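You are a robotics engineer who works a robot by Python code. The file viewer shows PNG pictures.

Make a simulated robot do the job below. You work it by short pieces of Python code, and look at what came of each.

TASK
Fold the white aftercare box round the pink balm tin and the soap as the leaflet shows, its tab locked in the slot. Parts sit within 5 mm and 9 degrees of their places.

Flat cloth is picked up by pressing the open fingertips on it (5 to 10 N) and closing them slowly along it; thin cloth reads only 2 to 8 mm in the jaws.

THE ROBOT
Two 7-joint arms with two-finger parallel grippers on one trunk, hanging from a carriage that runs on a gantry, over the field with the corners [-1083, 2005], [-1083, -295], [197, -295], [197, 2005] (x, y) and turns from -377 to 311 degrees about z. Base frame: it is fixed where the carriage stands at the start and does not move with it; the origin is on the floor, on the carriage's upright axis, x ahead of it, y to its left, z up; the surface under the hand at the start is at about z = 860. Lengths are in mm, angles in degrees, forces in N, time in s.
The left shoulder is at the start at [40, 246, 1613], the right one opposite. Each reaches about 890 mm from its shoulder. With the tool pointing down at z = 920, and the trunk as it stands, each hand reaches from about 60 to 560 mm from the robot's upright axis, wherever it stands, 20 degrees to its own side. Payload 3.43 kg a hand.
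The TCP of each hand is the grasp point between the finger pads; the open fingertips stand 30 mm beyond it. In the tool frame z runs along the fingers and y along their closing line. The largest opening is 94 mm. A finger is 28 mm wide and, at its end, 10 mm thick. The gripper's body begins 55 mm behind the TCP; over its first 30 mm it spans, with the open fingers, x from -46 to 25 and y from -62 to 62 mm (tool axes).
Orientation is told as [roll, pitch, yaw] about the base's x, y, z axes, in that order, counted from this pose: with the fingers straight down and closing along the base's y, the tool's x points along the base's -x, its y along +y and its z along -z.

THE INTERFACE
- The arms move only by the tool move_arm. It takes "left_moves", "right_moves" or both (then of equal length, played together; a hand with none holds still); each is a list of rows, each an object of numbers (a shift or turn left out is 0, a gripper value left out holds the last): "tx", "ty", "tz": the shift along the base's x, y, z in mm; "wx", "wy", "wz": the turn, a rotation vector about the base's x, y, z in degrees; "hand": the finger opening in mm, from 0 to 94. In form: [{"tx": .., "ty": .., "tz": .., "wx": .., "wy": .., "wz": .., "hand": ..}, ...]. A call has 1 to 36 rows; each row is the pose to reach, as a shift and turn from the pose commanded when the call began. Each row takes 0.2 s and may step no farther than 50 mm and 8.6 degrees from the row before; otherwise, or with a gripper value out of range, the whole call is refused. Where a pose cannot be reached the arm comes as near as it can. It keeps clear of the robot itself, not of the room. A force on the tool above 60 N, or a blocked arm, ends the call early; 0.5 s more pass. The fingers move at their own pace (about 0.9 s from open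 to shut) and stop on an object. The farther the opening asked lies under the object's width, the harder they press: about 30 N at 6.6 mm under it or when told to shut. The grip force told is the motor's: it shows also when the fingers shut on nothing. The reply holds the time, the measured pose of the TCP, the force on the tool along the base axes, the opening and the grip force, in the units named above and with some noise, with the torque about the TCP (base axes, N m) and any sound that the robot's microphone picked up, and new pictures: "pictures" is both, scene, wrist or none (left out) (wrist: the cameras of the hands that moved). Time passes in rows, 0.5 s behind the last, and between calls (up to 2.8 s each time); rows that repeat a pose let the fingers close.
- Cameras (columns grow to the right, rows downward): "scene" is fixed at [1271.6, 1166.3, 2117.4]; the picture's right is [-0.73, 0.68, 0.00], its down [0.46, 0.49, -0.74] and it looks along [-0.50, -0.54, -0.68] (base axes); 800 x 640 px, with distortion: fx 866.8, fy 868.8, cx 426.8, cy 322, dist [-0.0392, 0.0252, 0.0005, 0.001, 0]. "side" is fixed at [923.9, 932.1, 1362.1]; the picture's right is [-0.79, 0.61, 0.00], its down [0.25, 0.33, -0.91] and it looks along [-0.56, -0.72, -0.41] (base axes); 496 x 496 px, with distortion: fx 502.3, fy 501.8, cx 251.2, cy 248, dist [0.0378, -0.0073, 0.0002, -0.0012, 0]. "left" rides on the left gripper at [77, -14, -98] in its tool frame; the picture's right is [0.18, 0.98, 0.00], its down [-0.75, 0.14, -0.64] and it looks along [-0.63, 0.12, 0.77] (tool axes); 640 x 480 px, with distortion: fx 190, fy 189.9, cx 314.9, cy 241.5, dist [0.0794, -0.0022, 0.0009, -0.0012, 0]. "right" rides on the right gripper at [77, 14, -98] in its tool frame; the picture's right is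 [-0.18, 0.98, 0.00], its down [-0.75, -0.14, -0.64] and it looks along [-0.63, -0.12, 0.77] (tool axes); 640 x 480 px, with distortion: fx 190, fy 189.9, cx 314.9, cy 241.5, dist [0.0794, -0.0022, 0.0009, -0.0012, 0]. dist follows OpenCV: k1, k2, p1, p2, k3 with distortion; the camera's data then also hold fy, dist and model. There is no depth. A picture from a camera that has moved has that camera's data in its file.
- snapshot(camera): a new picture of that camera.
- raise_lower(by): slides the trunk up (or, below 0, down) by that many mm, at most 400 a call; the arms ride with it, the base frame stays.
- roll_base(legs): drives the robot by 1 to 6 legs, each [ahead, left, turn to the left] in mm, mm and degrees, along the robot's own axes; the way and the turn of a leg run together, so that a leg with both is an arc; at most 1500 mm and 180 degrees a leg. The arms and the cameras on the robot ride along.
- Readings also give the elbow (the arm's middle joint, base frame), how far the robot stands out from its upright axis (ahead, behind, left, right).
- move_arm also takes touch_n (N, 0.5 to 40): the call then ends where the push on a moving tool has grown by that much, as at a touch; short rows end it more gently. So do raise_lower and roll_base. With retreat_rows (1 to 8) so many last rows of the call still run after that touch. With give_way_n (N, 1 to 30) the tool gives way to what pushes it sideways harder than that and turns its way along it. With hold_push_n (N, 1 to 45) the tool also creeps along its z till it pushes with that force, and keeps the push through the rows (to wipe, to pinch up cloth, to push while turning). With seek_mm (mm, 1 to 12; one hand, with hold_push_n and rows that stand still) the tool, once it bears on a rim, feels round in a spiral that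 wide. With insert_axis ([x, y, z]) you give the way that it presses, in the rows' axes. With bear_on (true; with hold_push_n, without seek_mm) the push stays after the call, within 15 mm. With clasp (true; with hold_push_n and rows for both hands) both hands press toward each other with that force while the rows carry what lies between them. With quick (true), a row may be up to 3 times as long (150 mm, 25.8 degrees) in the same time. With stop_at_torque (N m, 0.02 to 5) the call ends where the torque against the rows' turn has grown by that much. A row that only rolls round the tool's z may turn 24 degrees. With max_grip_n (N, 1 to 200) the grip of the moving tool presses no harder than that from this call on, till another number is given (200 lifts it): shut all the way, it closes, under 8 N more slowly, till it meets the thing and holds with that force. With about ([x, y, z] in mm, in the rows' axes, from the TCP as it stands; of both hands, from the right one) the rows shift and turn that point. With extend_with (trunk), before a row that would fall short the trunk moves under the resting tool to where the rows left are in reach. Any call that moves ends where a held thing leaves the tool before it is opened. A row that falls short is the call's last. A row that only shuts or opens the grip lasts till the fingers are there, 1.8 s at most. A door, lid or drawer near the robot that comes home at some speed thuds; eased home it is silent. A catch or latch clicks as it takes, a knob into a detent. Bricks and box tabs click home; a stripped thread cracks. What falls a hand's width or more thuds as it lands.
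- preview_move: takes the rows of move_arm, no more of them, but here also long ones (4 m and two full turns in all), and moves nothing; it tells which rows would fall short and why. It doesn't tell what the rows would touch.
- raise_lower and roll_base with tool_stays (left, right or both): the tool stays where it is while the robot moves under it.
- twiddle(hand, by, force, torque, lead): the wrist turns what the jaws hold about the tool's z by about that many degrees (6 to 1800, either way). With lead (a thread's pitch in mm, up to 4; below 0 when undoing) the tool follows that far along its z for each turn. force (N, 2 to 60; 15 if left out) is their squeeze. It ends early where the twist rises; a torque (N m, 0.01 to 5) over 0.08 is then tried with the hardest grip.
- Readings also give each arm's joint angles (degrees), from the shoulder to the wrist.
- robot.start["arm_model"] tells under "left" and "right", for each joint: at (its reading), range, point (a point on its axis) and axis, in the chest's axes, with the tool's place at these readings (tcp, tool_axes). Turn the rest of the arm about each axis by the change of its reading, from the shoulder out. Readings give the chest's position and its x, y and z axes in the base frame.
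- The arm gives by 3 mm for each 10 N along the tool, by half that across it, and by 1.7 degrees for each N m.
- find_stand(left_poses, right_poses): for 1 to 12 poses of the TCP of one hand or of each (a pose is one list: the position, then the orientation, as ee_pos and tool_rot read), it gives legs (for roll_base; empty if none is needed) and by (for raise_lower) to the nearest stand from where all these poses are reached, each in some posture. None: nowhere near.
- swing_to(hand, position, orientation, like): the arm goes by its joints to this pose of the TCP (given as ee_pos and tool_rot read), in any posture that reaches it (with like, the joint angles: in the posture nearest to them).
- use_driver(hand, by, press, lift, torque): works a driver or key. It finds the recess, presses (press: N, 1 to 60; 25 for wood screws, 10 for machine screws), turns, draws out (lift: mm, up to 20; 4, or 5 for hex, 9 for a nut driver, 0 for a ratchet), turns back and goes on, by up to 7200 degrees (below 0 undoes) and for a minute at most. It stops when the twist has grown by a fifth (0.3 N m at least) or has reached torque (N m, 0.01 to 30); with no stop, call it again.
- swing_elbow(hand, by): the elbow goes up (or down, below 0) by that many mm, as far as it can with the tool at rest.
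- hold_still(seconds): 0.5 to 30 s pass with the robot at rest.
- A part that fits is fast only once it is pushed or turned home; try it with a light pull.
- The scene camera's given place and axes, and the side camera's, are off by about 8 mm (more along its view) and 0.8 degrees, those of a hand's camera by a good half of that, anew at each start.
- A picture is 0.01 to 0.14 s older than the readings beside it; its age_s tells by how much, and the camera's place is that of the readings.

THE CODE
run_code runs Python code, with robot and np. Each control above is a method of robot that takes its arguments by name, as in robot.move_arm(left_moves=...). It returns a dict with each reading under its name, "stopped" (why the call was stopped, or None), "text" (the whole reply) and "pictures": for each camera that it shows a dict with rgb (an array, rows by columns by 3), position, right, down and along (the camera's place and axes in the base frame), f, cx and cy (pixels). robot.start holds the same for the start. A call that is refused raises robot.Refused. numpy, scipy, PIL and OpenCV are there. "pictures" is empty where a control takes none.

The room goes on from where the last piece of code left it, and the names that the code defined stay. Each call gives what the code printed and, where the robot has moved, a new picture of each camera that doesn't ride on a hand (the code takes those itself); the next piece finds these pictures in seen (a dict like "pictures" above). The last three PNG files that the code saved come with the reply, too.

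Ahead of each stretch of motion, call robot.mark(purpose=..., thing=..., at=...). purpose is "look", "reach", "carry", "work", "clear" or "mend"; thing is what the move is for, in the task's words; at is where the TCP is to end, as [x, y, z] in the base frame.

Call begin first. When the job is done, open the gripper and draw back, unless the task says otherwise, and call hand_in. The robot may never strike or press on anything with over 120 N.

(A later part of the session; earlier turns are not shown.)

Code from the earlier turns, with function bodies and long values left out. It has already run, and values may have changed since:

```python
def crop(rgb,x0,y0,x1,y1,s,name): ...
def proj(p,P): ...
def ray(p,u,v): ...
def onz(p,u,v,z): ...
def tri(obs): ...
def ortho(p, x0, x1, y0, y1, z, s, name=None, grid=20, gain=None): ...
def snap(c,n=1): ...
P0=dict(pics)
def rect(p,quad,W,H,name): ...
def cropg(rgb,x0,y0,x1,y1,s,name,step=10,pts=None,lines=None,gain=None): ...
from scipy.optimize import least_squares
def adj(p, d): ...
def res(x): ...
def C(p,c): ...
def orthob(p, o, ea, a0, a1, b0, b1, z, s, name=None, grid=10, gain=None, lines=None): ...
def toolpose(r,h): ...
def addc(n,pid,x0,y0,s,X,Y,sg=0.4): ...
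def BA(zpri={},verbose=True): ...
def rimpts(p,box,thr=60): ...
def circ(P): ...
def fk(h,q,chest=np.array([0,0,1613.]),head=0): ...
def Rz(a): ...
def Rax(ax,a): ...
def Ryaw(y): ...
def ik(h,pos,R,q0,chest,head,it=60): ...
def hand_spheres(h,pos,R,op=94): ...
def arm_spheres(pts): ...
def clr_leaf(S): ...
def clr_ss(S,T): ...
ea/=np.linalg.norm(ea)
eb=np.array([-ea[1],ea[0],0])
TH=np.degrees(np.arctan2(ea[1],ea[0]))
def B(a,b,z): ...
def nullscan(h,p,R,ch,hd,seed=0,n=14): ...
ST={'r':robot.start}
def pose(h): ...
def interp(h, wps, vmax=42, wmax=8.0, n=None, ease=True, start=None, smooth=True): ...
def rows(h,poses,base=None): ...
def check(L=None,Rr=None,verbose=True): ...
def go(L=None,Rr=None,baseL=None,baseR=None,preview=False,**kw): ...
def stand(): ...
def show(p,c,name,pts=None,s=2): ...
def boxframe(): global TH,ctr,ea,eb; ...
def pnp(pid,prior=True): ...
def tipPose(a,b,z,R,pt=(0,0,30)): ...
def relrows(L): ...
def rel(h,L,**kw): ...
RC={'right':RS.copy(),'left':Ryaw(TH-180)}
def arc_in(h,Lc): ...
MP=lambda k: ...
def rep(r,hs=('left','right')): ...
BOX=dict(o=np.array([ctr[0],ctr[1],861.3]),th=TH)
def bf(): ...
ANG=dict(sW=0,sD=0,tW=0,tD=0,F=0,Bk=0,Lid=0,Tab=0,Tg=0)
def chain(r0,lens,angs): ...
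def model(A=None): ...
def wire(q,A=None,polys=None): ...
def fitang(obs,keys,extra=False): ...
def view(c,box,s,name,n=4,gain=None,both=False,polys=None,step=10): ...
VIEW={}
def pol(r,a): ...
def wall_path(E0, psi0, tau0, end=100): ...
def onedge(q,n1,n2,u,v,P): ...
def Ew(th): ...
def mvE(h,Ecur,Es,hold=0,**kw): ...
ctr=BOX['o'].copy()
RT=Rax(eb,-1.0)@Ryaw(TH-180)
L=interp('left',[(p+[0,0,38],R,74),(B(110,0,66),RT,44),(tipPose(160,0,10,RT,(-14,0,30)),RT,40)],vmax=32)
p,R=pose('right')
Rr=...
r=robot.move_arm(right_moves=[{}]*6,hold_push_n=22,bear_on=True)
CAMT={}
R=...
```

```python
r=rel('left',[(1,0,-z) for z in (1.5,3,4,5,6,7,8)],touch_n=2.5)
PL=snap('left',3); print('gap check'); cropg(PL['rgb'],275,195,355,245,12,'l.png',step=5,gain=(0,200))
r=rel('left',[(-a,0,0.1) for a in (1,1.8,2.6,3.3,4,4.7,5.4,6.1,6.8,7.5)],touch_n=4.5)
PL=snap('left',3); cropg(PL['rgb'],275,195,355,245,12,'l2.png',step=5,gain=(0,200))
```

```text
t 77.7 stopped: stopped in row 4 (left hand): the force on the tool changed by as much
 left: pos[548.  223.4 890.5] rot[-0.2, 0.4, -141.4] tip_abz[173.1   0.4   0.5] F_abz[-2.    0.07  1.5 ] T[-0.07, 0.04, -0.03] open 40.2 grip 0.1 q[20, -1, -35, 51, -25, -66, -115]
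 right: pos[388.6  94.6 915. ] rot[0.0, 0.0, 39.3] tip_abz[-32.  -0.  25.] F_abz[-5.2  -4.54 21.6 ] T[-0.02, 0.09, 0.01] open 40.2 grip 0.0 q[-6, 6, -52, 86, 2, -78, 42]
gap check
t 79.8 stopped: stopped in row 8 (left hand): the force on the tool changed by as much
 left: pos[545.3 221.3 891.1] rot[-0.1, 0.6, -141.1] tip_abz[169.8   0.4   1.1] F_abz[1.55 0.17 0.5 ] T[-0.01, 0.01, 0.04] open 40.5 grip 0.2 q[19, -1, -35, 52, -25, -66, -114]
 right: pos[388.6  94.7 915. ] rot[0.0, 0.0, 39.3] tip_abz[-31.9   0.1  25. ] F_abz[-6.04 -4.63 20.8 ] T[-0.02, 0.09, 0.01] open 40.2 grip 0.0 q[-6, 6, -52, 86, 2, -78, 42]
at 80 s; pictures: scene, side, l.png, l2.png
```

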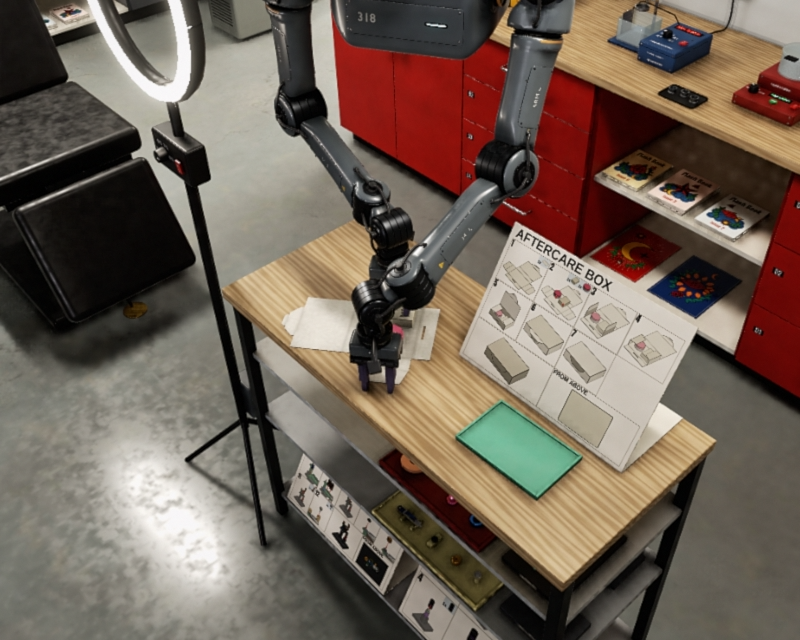

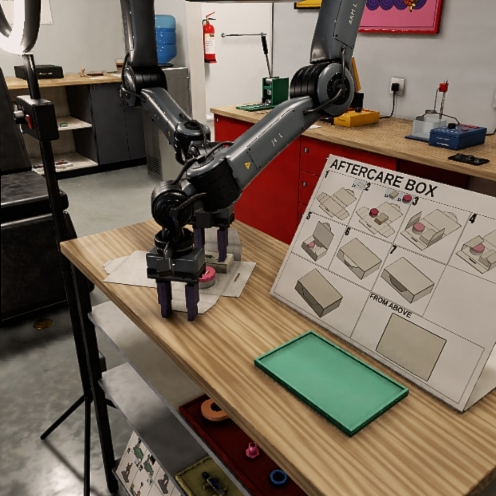

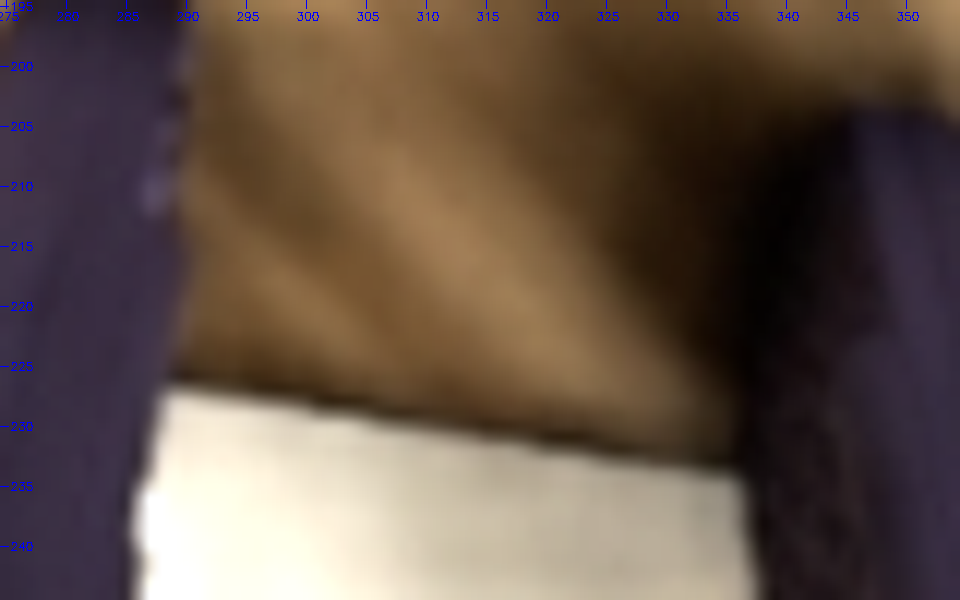

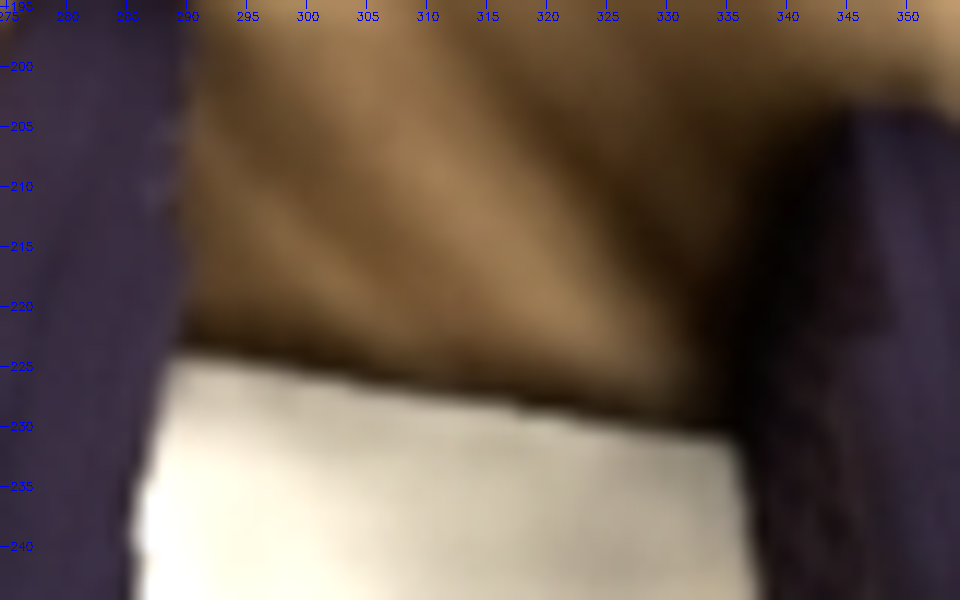

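```python
robot.mark(purpose='work',thing='tin-side wall of the box',at=[float(x) for x in B(87,0,54)])
r=rel('left',[(0.3,0,-1.2),(0,0,-1.6),(-1.3,0,-1.6),(-2.6,0,-1.4),(-2.6,0,-1.4),(-2.6,0,-1.4)])
PL=snap('left',3); cropg(PL['rgb'],275,195,355,245,12,'l.png',step=5,gain=(0,200))
```

```text
t 81.0 stopped: None
 left: pos[544.1 222.4 891.1] rot[0.1, 0.9, -141.0] tip_abz[169.7   1.9   1.1] Fm_abz[4.28 2.22 3.37] T[0.02, -0.1, 0.0] open 40.0 grip 0.0 q[19, -1, -36, 53, -25, -66, -114]
 right: pos[388.6  94.7 915. ] rot[0.0, 0.0, 39.3] tip_abz[-31.9   0.1  25. ] Fm_abz[-7.11 -4.52 22.48] T[0.0, 0.07, -0.02] open 40.2 grip 0.0 q[-6, 6, -52, 86, 2, -78, 42]
at 81 s; pictures: scene, side, l.png
```

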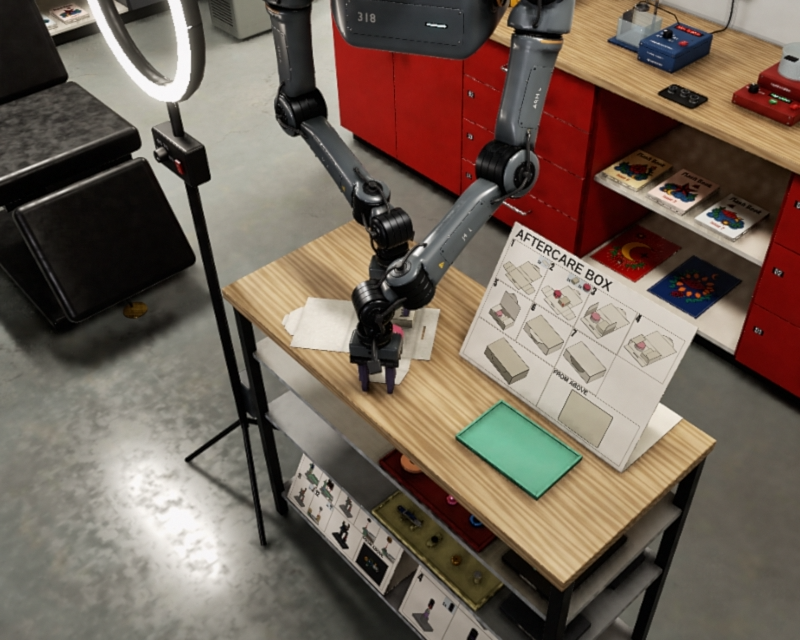

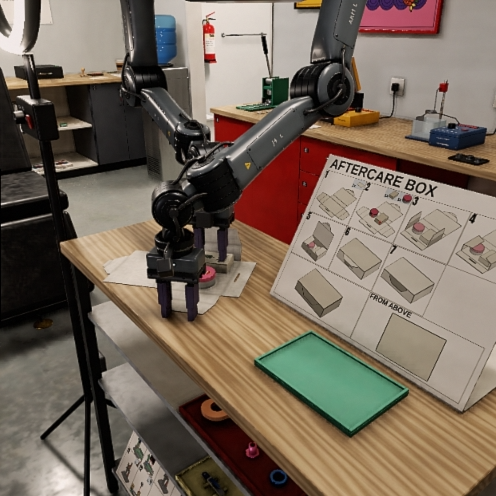

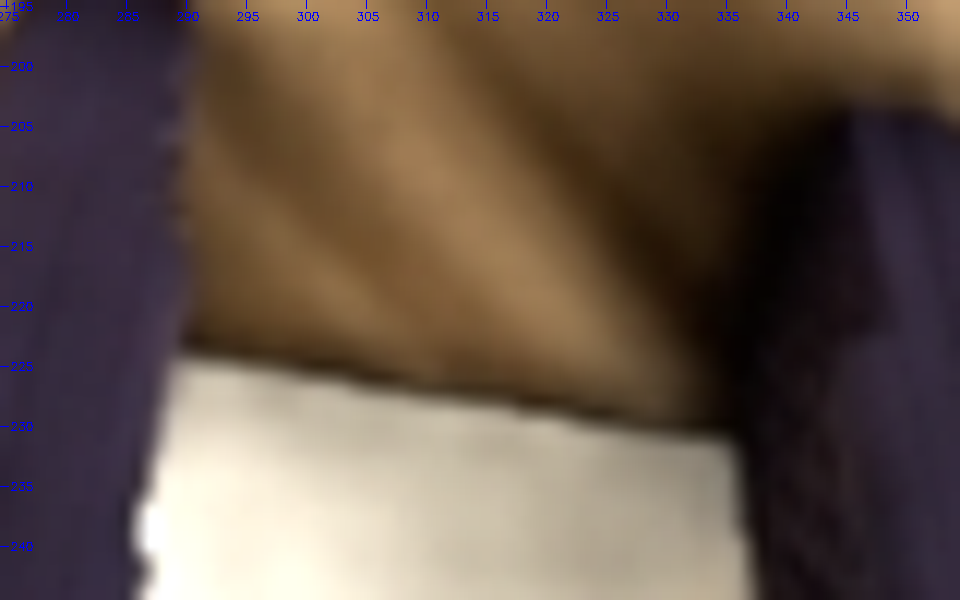

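```python
def edgev(h,u0=305,u1=320,v0=190,v1=250):
    p=snap(h,2); g=p['rgb'][v0:v1,u0:u1,2].astype(float); d=np.diff(g,axis=0); out=[]
    for j in range(d.shape[1]):
        i=np.argmax(d[:,j]); w=np.clip(d[max(i-2,0):i+3,j],0,None); out.append(v0+.5+(np.arange(max(i-2,0),max(i-2,0)+len(w))*w).sum()/w.sum())
    return float(np.median(out)),p
v0,_=edgev('left'); print(v0)
def inw(h): return 0.5+arc_in(h,76)+0.02*h
cur=(0,-1.0)
for hs in ([0,2,4,6],[9,13,17],[22,27,33]):
    seq=[(-(inw(h)-cur[0]),0,h-cur[1]) for h in hs]; seq+=[seq[-1]]*2
    r=rel('left',seq); cur=(inw(hs[-1]),hs[-1])
    v,PL=edgev('left'); print('edge',v,'h',hs[-1])
    if abs(v-v0)>1.5: break
cropg(PL['rgb'],200,160,440,300,5,'l.png',step=10)
```

```text
228.10185185185185
t 82.3 stopped: None
 left: pos[545.2 221.3 896.8] rot[0.0, 1.2, -141.1] tip_abz[170.1   0.4   6.8] Fm_abz[ 5.97 -0.48  0.29] T[0.12, -0.15, 0.02] open 40.2 grip 0.2 q[18, 0, -35, 55, -26, -67, -114]
 right: pos[388.6  94.7 915. ] rot[0.0, 0.0, 39.3] tip_abz[-31.9   0.1  25. ] Fm_abz[-6.76 -3.71 21.52] T[0.01, 0.07, -0.04] open 40.2 grip 0.1 q[-6, 6, -52, 86, 2, -78, 42]
edge 227.67730496453902 h 6
t 83.4 stopped: None
 left: pos[541.8 221.6 906.7] rot[0.0, 1.1, -141.1] tip_abz[167.5   2.7  16.7] Fm_abz[ 5.64 -1.    1.05] T[0.06, -0.14, 0.02] open 40.4 grip 0.0 q[17, 0, -34, 59, -27, -70, -113]
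 right: pos[388.6  94.7 915. ] rot[0.0, 0.0, 39.3] tip_abz[-31.9   0.1  25. ] Fm_abz[-6.6  -3.99 21.49] T[-0.01, 0.08, -0.03] open 40.2 grip 0.1 q[-6, 6, -52, 86, 2, -78, 42]
edge 229.0072463768116 h 17
t 84.5 stopped: None
 left: pos[538.  216.3 923.5] rot[-0.2, 0.9, -141.1] tip_abz[161.2   1.1  33.5] Fm_abz[3.64 0.3  1.26] T[0.07, -0.03, -0.04] open 40.4 grip 0.0 q[15, 1, -33, 64, -29, -74, -112]
 right: pos[388.6  94.7 915. ] rot[0.0, 0.0, 39.3] tip_abz[-31.9   0.1  25. ] Fm_abz[-5.96 -4.08 21.58] T[-0.04, 0.07, -0.03] open 40.2 grip 0.1 q[-6, 6, -52, 86, 2, -78, 42]
edge 229.78571428571428 h 33
at 85 s; pictures: scene, side, l.png
```

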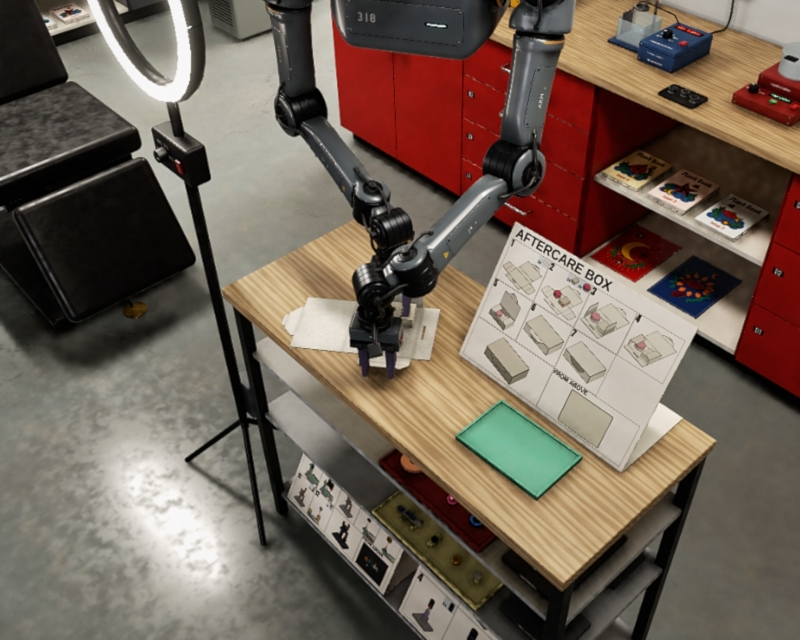

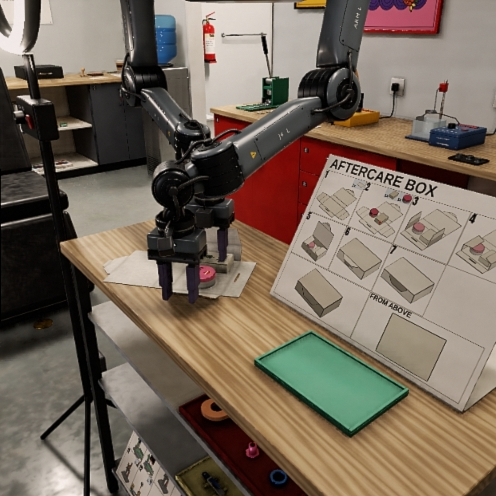

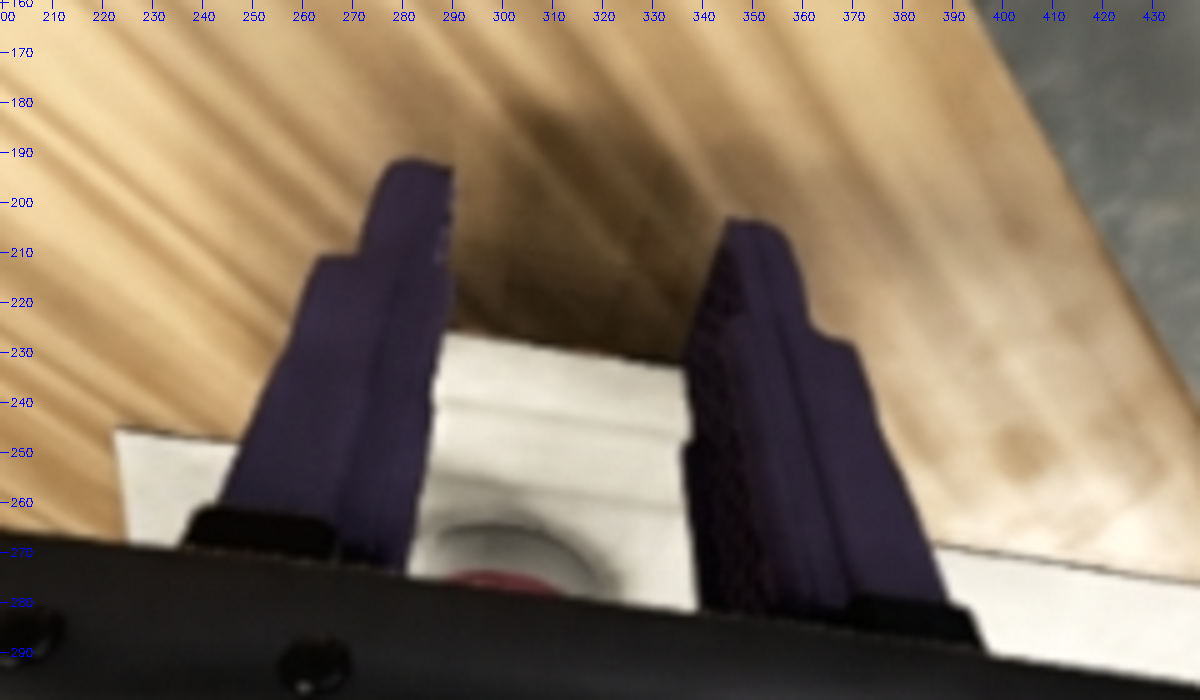

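```python
E0=np.array([65.2,32.6]); P=[]
for psi in (35,44,52,60):
    f=(psi-27)/33; tau=-1+16*f; P.append((pol(73-0.8*f,psi)-pol(2.8,90-tau),tau))
E1=P[-1][0]; E2=Ew(47)
P+=[(E1+(E2-E1)*f,15) for f in (0.3,0.65,1.0)]+[(Ew(th),15) for th in (60,74,88,101,110,116)]
seq=[((E[0]-E0[0]),0,E[1]-E0[1],(tau+1.0)*eb) for E,tau in P]; seq+=[seq[-1]]*3
Rend=Rax(eb,16)@RC['left']
Lp=[(tipPose(79.3+E[0],0,E[1],Rax(eb,tau+1)@RC['left'],(-14,0,30)),Rax(eb,tau+1)@RC['left']) for E,tau in P]
check(Lp); go(Lp,preview=True)
```

```text
rows 13 clear leafL/leafR/arms [ 52. 128.  13.] ikerr 0.1 margin 14 q {'left': [10.0, -7.0, -18.0, 61.0, -39.0, -85.0, -113.0], 'right': [-6.0, 6.0, -52.0, 86.0, 2.0, -78.0, 42.0]}
every row is in reach
at 85 s; pictures: scene, side
```

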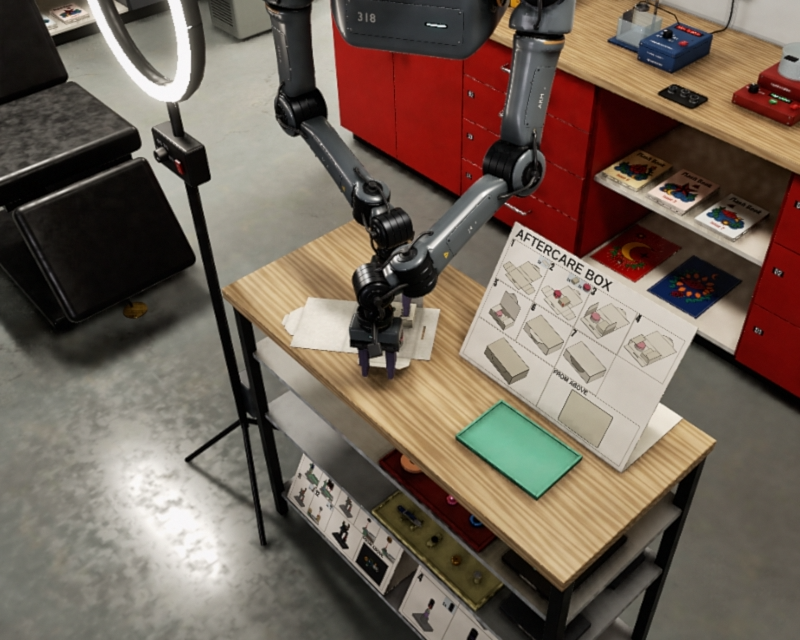

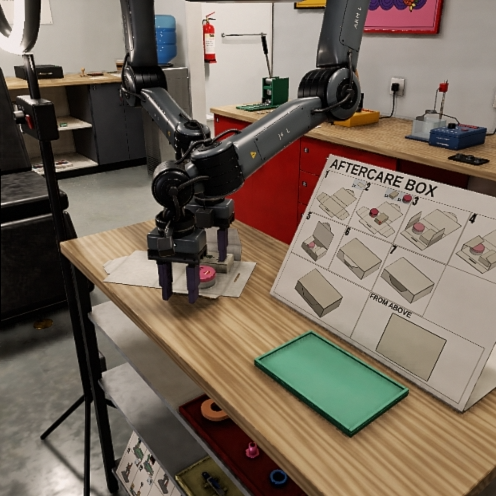

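```python
r=rel('left',seq,about=[float(x) for x in RC['left']@np.array([-14,0,30])]); RC['left']=Rend; EL=P[-1][0]
r=robot.hold_still(seconds=3); rep(r,['left'])
ANG.update(tW=116,tD=22)
view('left',(180,140,440,300),5,'l.png'); view('right',(220,200,420,290),6,'r.png'); view('side',(140,210,280,320),5.5,'s.png',both=True)
```

```text
t 88.5 stopped: None
 left: pos[481.4 173.4 914.5] rot[0.0, -15.3, -141.0] tip_abz[81.8  3.1 25.6] Fm_abz[ 0.93 -0.28  0.1 ] T[0.04, -0.04, 0.02] open 40.4 grip 0.0 q[10, -7, -18, 61, -41, -85, -112]
 right: pos[392.5  98.5 916.1] rot[-0.1, -0.2, 39.3] tip_abz[-26.4   0.5  26.1] Fm_abz[ 2.6  -1.27 21.8 ] T[-0.15, 0.05, 0.03] open 40.2 grip 0.2 q[-5, 6, -52, 86, 2, -78, 42]
t 91.6 stopped: None
 left: pos[481.1 173.3 914.4] rot[0.0, -15.3, -141.0] tip_abz[81.5  3.2 25.5] Fm_abz[ 1.11 -0.07  0.35] T[-0.03, -0.02, 0.01] open 40.4 grip 0.0 q[10, -7, -18, 61, -41, -85, -112]
at 92 s; pictures: scene, side, l.png, r.png, s.png
```

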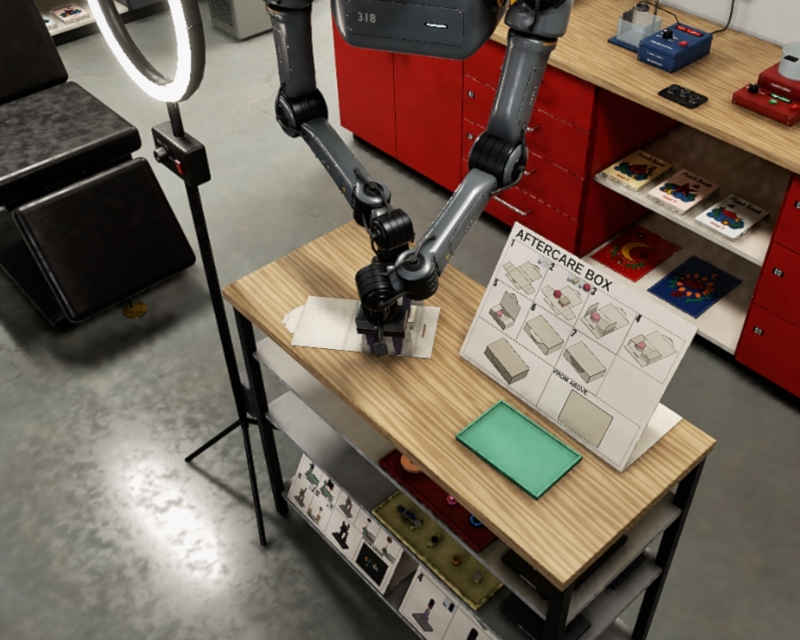

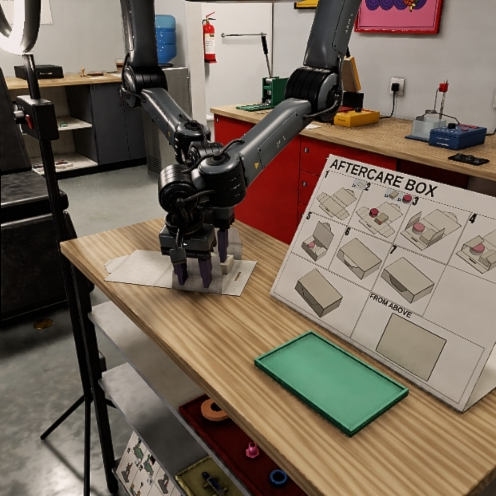

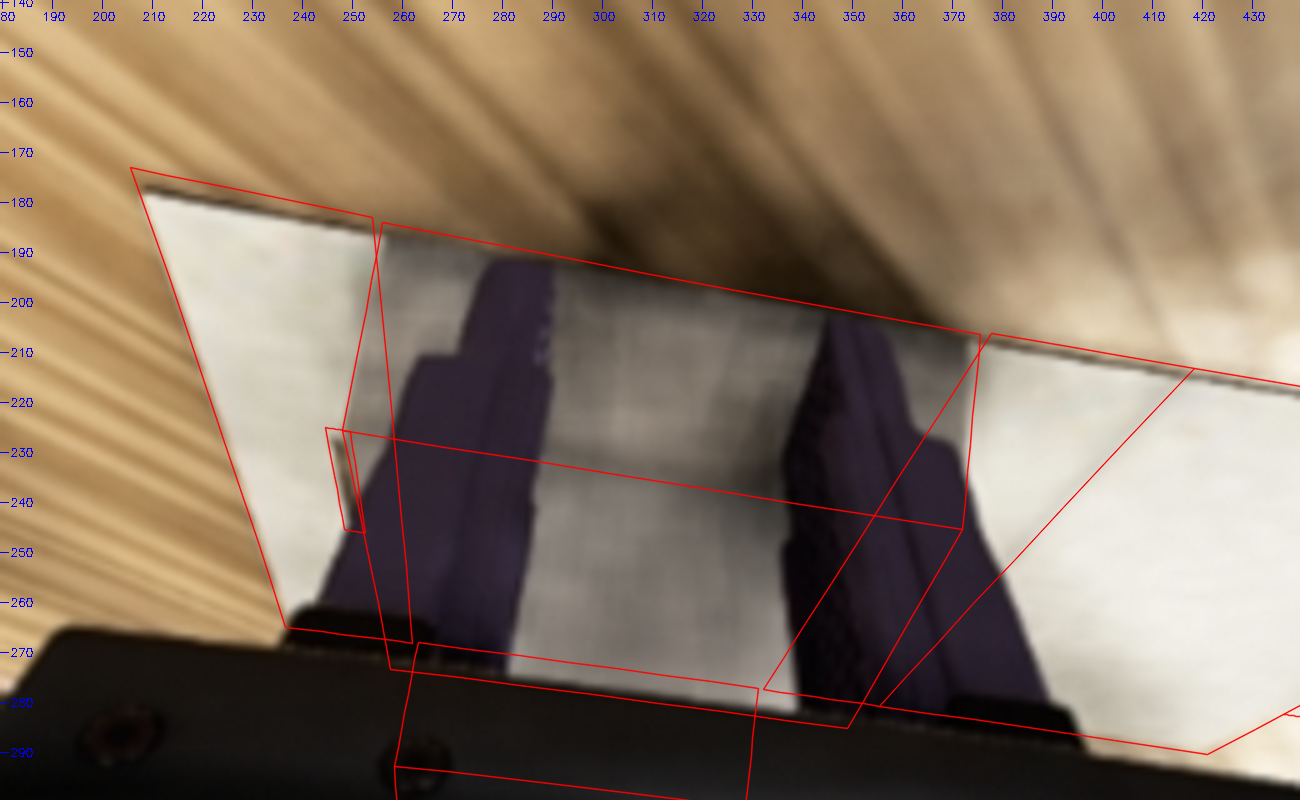

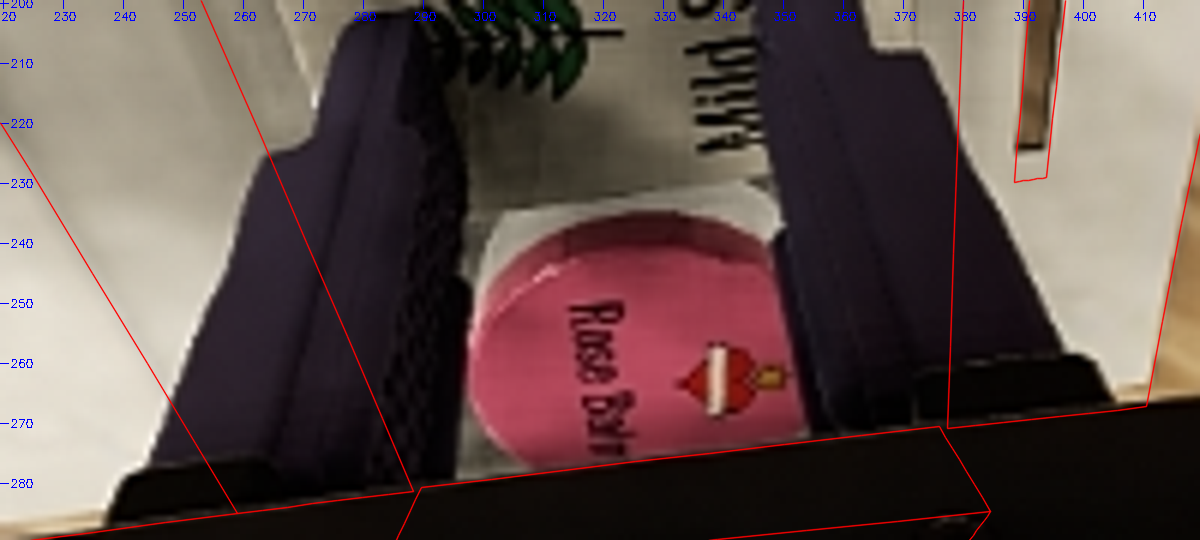

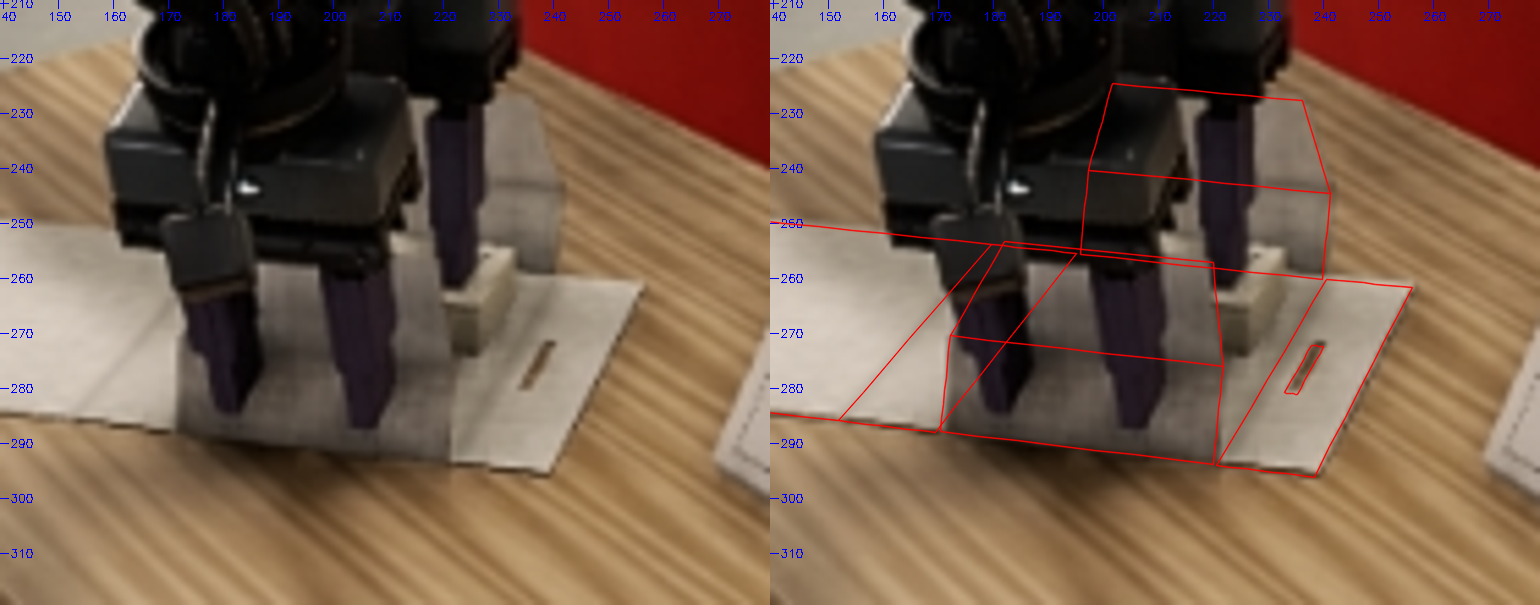

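```python
print(ST['r']['text'])
q=view('right',(130,60,470,290),4,'r.png'); cropg(q['rgb'],220,85,460,250,5.5,'r2.png')
```

```text
clock: 91.6
left_ee_pos: [481.1, 173.3, 914.4]
left_tool_rot: [0.0, -15.3, -141.0]
left_ft_force: [1.0, 0.5, 0.8]
left_mean force: [0.91, 0.64, 0.35]
left_ft_torque: [-0.03, -0.02, 0.01]
left_opening: 40.4
left_finger_force: 0.0
left_joint angles: [9.7, -6.9, -17.6, 61.0, -40.8, -84.8, -112.3]
left_elbow: [196.9, 193.7, 1226.7]
right_ee_pos: [392.5, 98.5, 916.1]
right_tool_rot: [-0.1, -0.2, 39.3]
right_ft_force: [2.9, 1.5, 22.8]
right_mean force: [2.9, 0.75, 22.39]
right_still pressing with: 22
right_ft_torque: [-0.18, 0.04, 0.09]
right_opening: 40.2
right_finger_force: 0.1
right_joint angles: [-5.2, 6.0, -51.9, 85.6, 1.8, -77.6, 41.6]
right_elbow: [344.0, -243.1, 1213.3]
trunk travel left (down, up): [-706.0, 75.0]
robot x, y, heading: [191.6, -42.3, 30.6]
stands out: [486.0, 94.0, 310.0, 333.0]
chest position: [189.2, -37.4, 1553.3]
chest axes: [[0.8611, 0.5084, 0.0012], [-0.5084, 0.8611, -0.0001], [-0.0011, -0.0006, 1.0]]
at 92 s; pictures: r.png, r2.png
```

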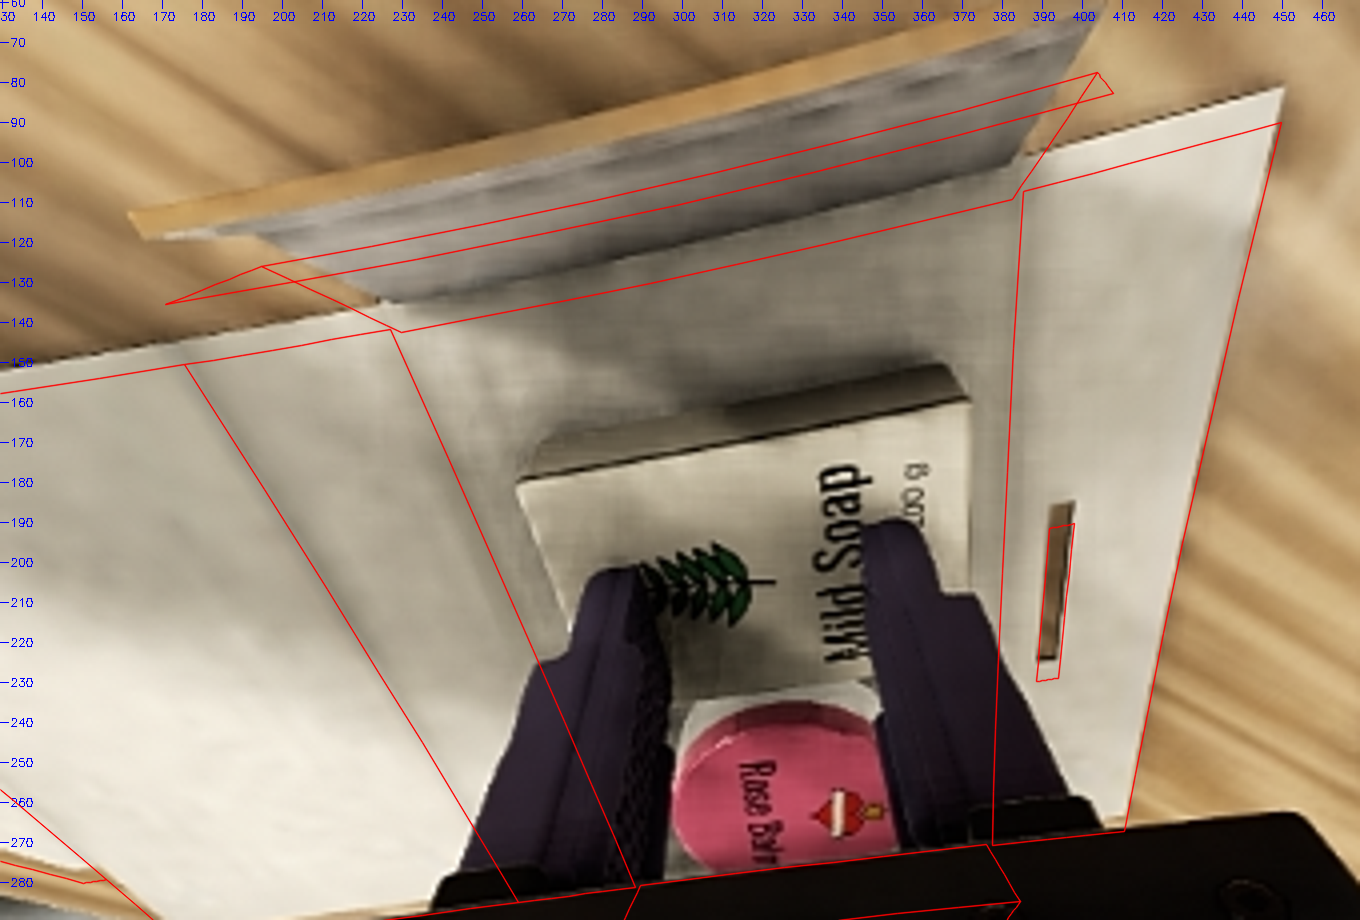

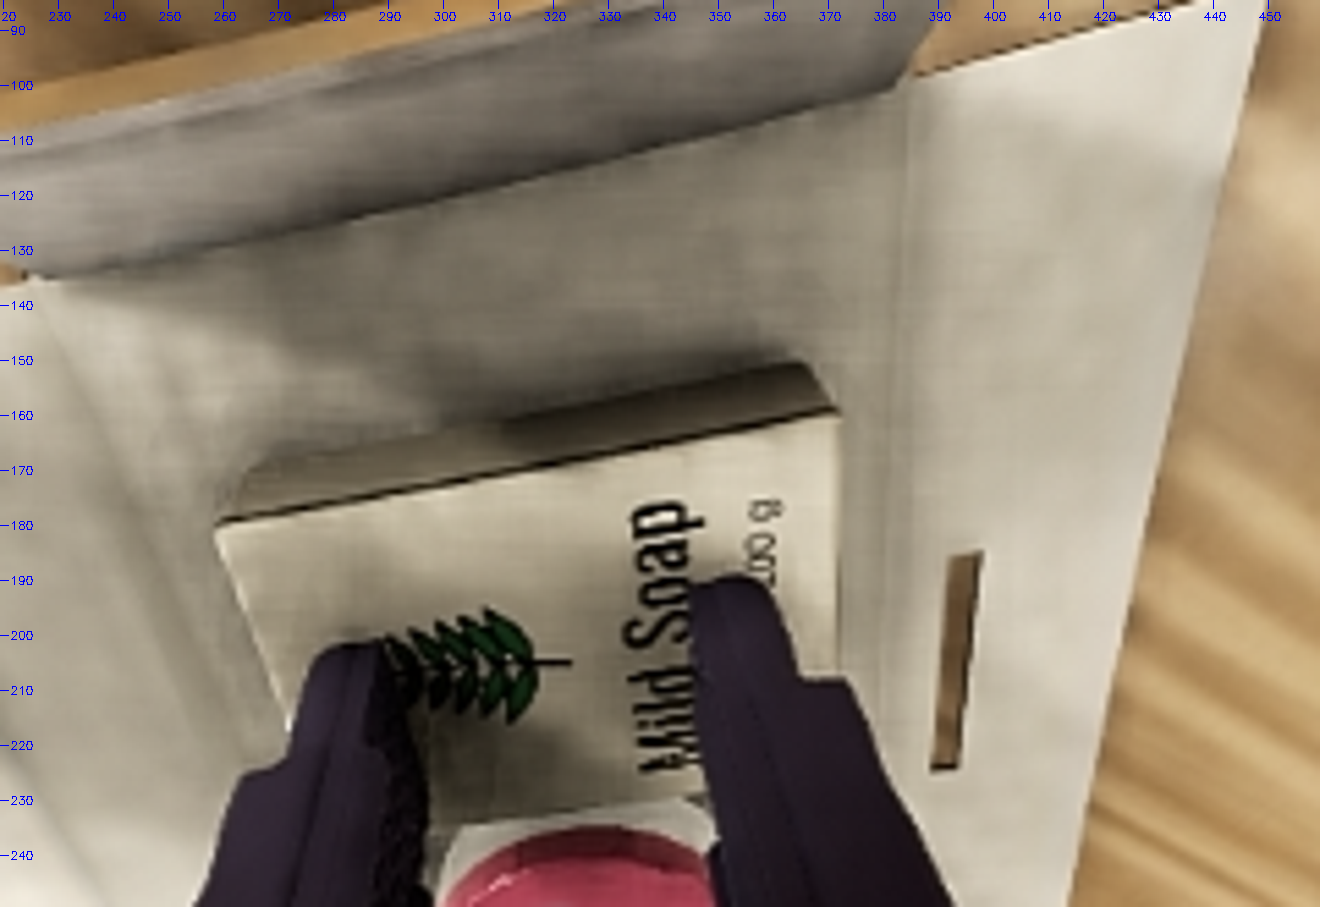

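```python
def fitbox(obs,keys=(),free_z=True,setit=True):
    o0=BOX['o'].copy(); t0=BOX['th']; A0=[ANG[k] if ANG[k] else 10. for k in keys]
    def f(x):
        BOX['o']=o0+x[:3]; BOX['th']=t0+x[3]
        P=model(dict(zip(keys,x[4:]))); return np.r_[np.concatenate([proj(q,P[n])-[u,v] for q,n,u,v in obs])/0.5,x[2]/(1.5 if free_z else .01),x[3]/3]
    s=least_squares(f,np.r_[0,0,0,0,A0]); f(s.x); out=dict(BOX)
    print('shift a,b,z,th',np.round([s.x[:3]@ea,s.x[:3]@eb,s.x[2],s.x[3]],2),{k:round(v,1) for k,v in zip(keys,s.x[4:])},'res',(s.fun[:-2]*.5).round(1))
    ANG.update(dict(zip(keys,s.x[4:])))
    if not setit: BOX['o']=o0; BOX['th']=t0
    return out
def inbox(P,bx=None):
    bx=bx or BOX; t=np.radians(bx['th']); d=np.asarray(P)-bx['o']; return np.stack([d@[np.cos(t),np.sin(t),0],d@[-np.sin(t),np.cos(t),0],d[...,2]],-1)
q=VIEW['right']
bx=fitbox([(q,'f1S',450.6,81.3),(q,'s0F',385,99),(q,'s0B',225.5,135.5),(q,'slhiS',398.2,184.8),(q,'slloS',391.7,185.8),(q,'slhiT',393.6,224.5),(q,'slloT',388.5,225),(q,'b1S',174,145.3)],setit=False)
for u,v in [(258,180.3),(372.7,160),(330,232.2)]: print('soap top',inbox(onz(q,u,v,bx['o'][2]+22.5),bx).round(1))
for u,v in [(366,150.2)]: print('soap bottom',inbox(onz(q,u,v,bx['o'][2]),bx).round(1))
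rimp=[(220+X/6-.5,200+Y/6-.5) for X,Y in [(467,365),(480,320),(510,290),(555,266),(620,250),(680,247),(740,257),(785,280),(480,415),(515,450)]]
for hz in (23,24,25):
    c,rr=circ(inbox(np.array([onz(q,u,v,bx['o'][2]+hz) for u,v in rimp]),bx)); print('tin',hz,c.round(1),round(rr,1))
p,R=pose('right'); print('right tcp',inbox(p,bx))
```

```text
shift a,b,z,th [-4.06  0.31 -1.31  0.18] {} res [ 0.4 -1.1 -2.4  1.5  2.2  0.2  0.2 -0.   0.4  0.2  0.6  0.1  0.3  0.4
 -1.2 -1.1]
soap top [-53.6 -36.2  22.5]
soap top [-52.5  42.7  22.5]
soap top [ 0.9  7.5 22.5]
soap bottom [-52.6  42.8   0. ]
tin 23 [37.3 -0.3] 29.0
tin 24 [36.3 -0.2] 28.8
tin 25 [35.3 -0.1] 28.6
right tcp [-22.45801674   0.34465917  56.10820997]
at 92 s; pictures: none, as the robot has not moved
```

```python
BOX['o']=bx['o'].copy(); BOX['o'][2]=861.3; BOX['th']=bx['th']; 
def setframe():
    global ctr,ea,eb,TH
    ctr,ea,eb=bf(); ctr=ctr.copy(); TH=BOX['th']
setframe()
robot.mark(purpose='clear',thing='tin-side wall of the box',at=[float(x) for x in B(133,0,110)])
EL=mvE('left',EL,[(-4,31),(10,33),(26,37),(36,58),(36,80)])
p,R=pose('right'); d=np.array([-26+22.5,3.2-0.3])
robot.mark(purpose='mend',thing='soap',at=[float(x) for x in B(-26,3,40)])
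r=rel('right',[(0,0,6),(0,0,11,None,40),(d[0],d[1],12,None,93),(d[0],d[1],12,None,93),(d[0],d[1],12,None,93),(d[0],d[1],12,None,93)])
ANG.update(tW=62,tD=22)
q=view('right',(130,60,470,290),4,'r.png'); view('side',(140,210,280,320),5.5,'s.png',both=True); view('left',(180,140,440,300),5,'l.png')
```

```text
t 93.5 stopped: None
 left: pos[517.4 201.6 965.9] rot[0.0, -15.3, -141.1] tip_abz[131.6   1.8  77. ] F_abz[ 0.3   0.53 -0.3 ] T[-0.03, 0.0, -0.02] open 40.4 grip 0.1 q[18, -10, -8, 57, -62, -92, -98]
 right: pos[392.5  98.5 916.1] rot[-0.1, -0.2, 39.3] tip_abz[-22.4   0.3  26.1] F_abz[ 3.12 -0.6  21.8 ] T[-0.21, 0.09, 0.01] open 40.2 grip 0.1 q[-5, 6, -52, 86, 2, -78, 42]
t 94.8 stopped: None
 left: pos[517.3 200.5 966.6] rot[0.0, -15.4, -141.1] tip_abz[130.8   1.   77.7] Fm_abz[ 0.31 -0.15  0.09] T[0.0, -0.02, -0.01] open 40.4 grip 0.1 q[18, -10, -8, 57, -62, -92, -98]
 right: pos[384.2  95.  919.4] rot[0.0, 0.0, 39.1] tip_abz[-31.1   2.9  29.4] Fm_abz[-0.22  0.09  0.32] T[0.0, -0.01, 0.02] open 93.1 grip 0.1 q[-6, 7, -53, 87, 2, -78, 42]
at 95 s; pictures: scene, side, r.png, s.png, l.png
```

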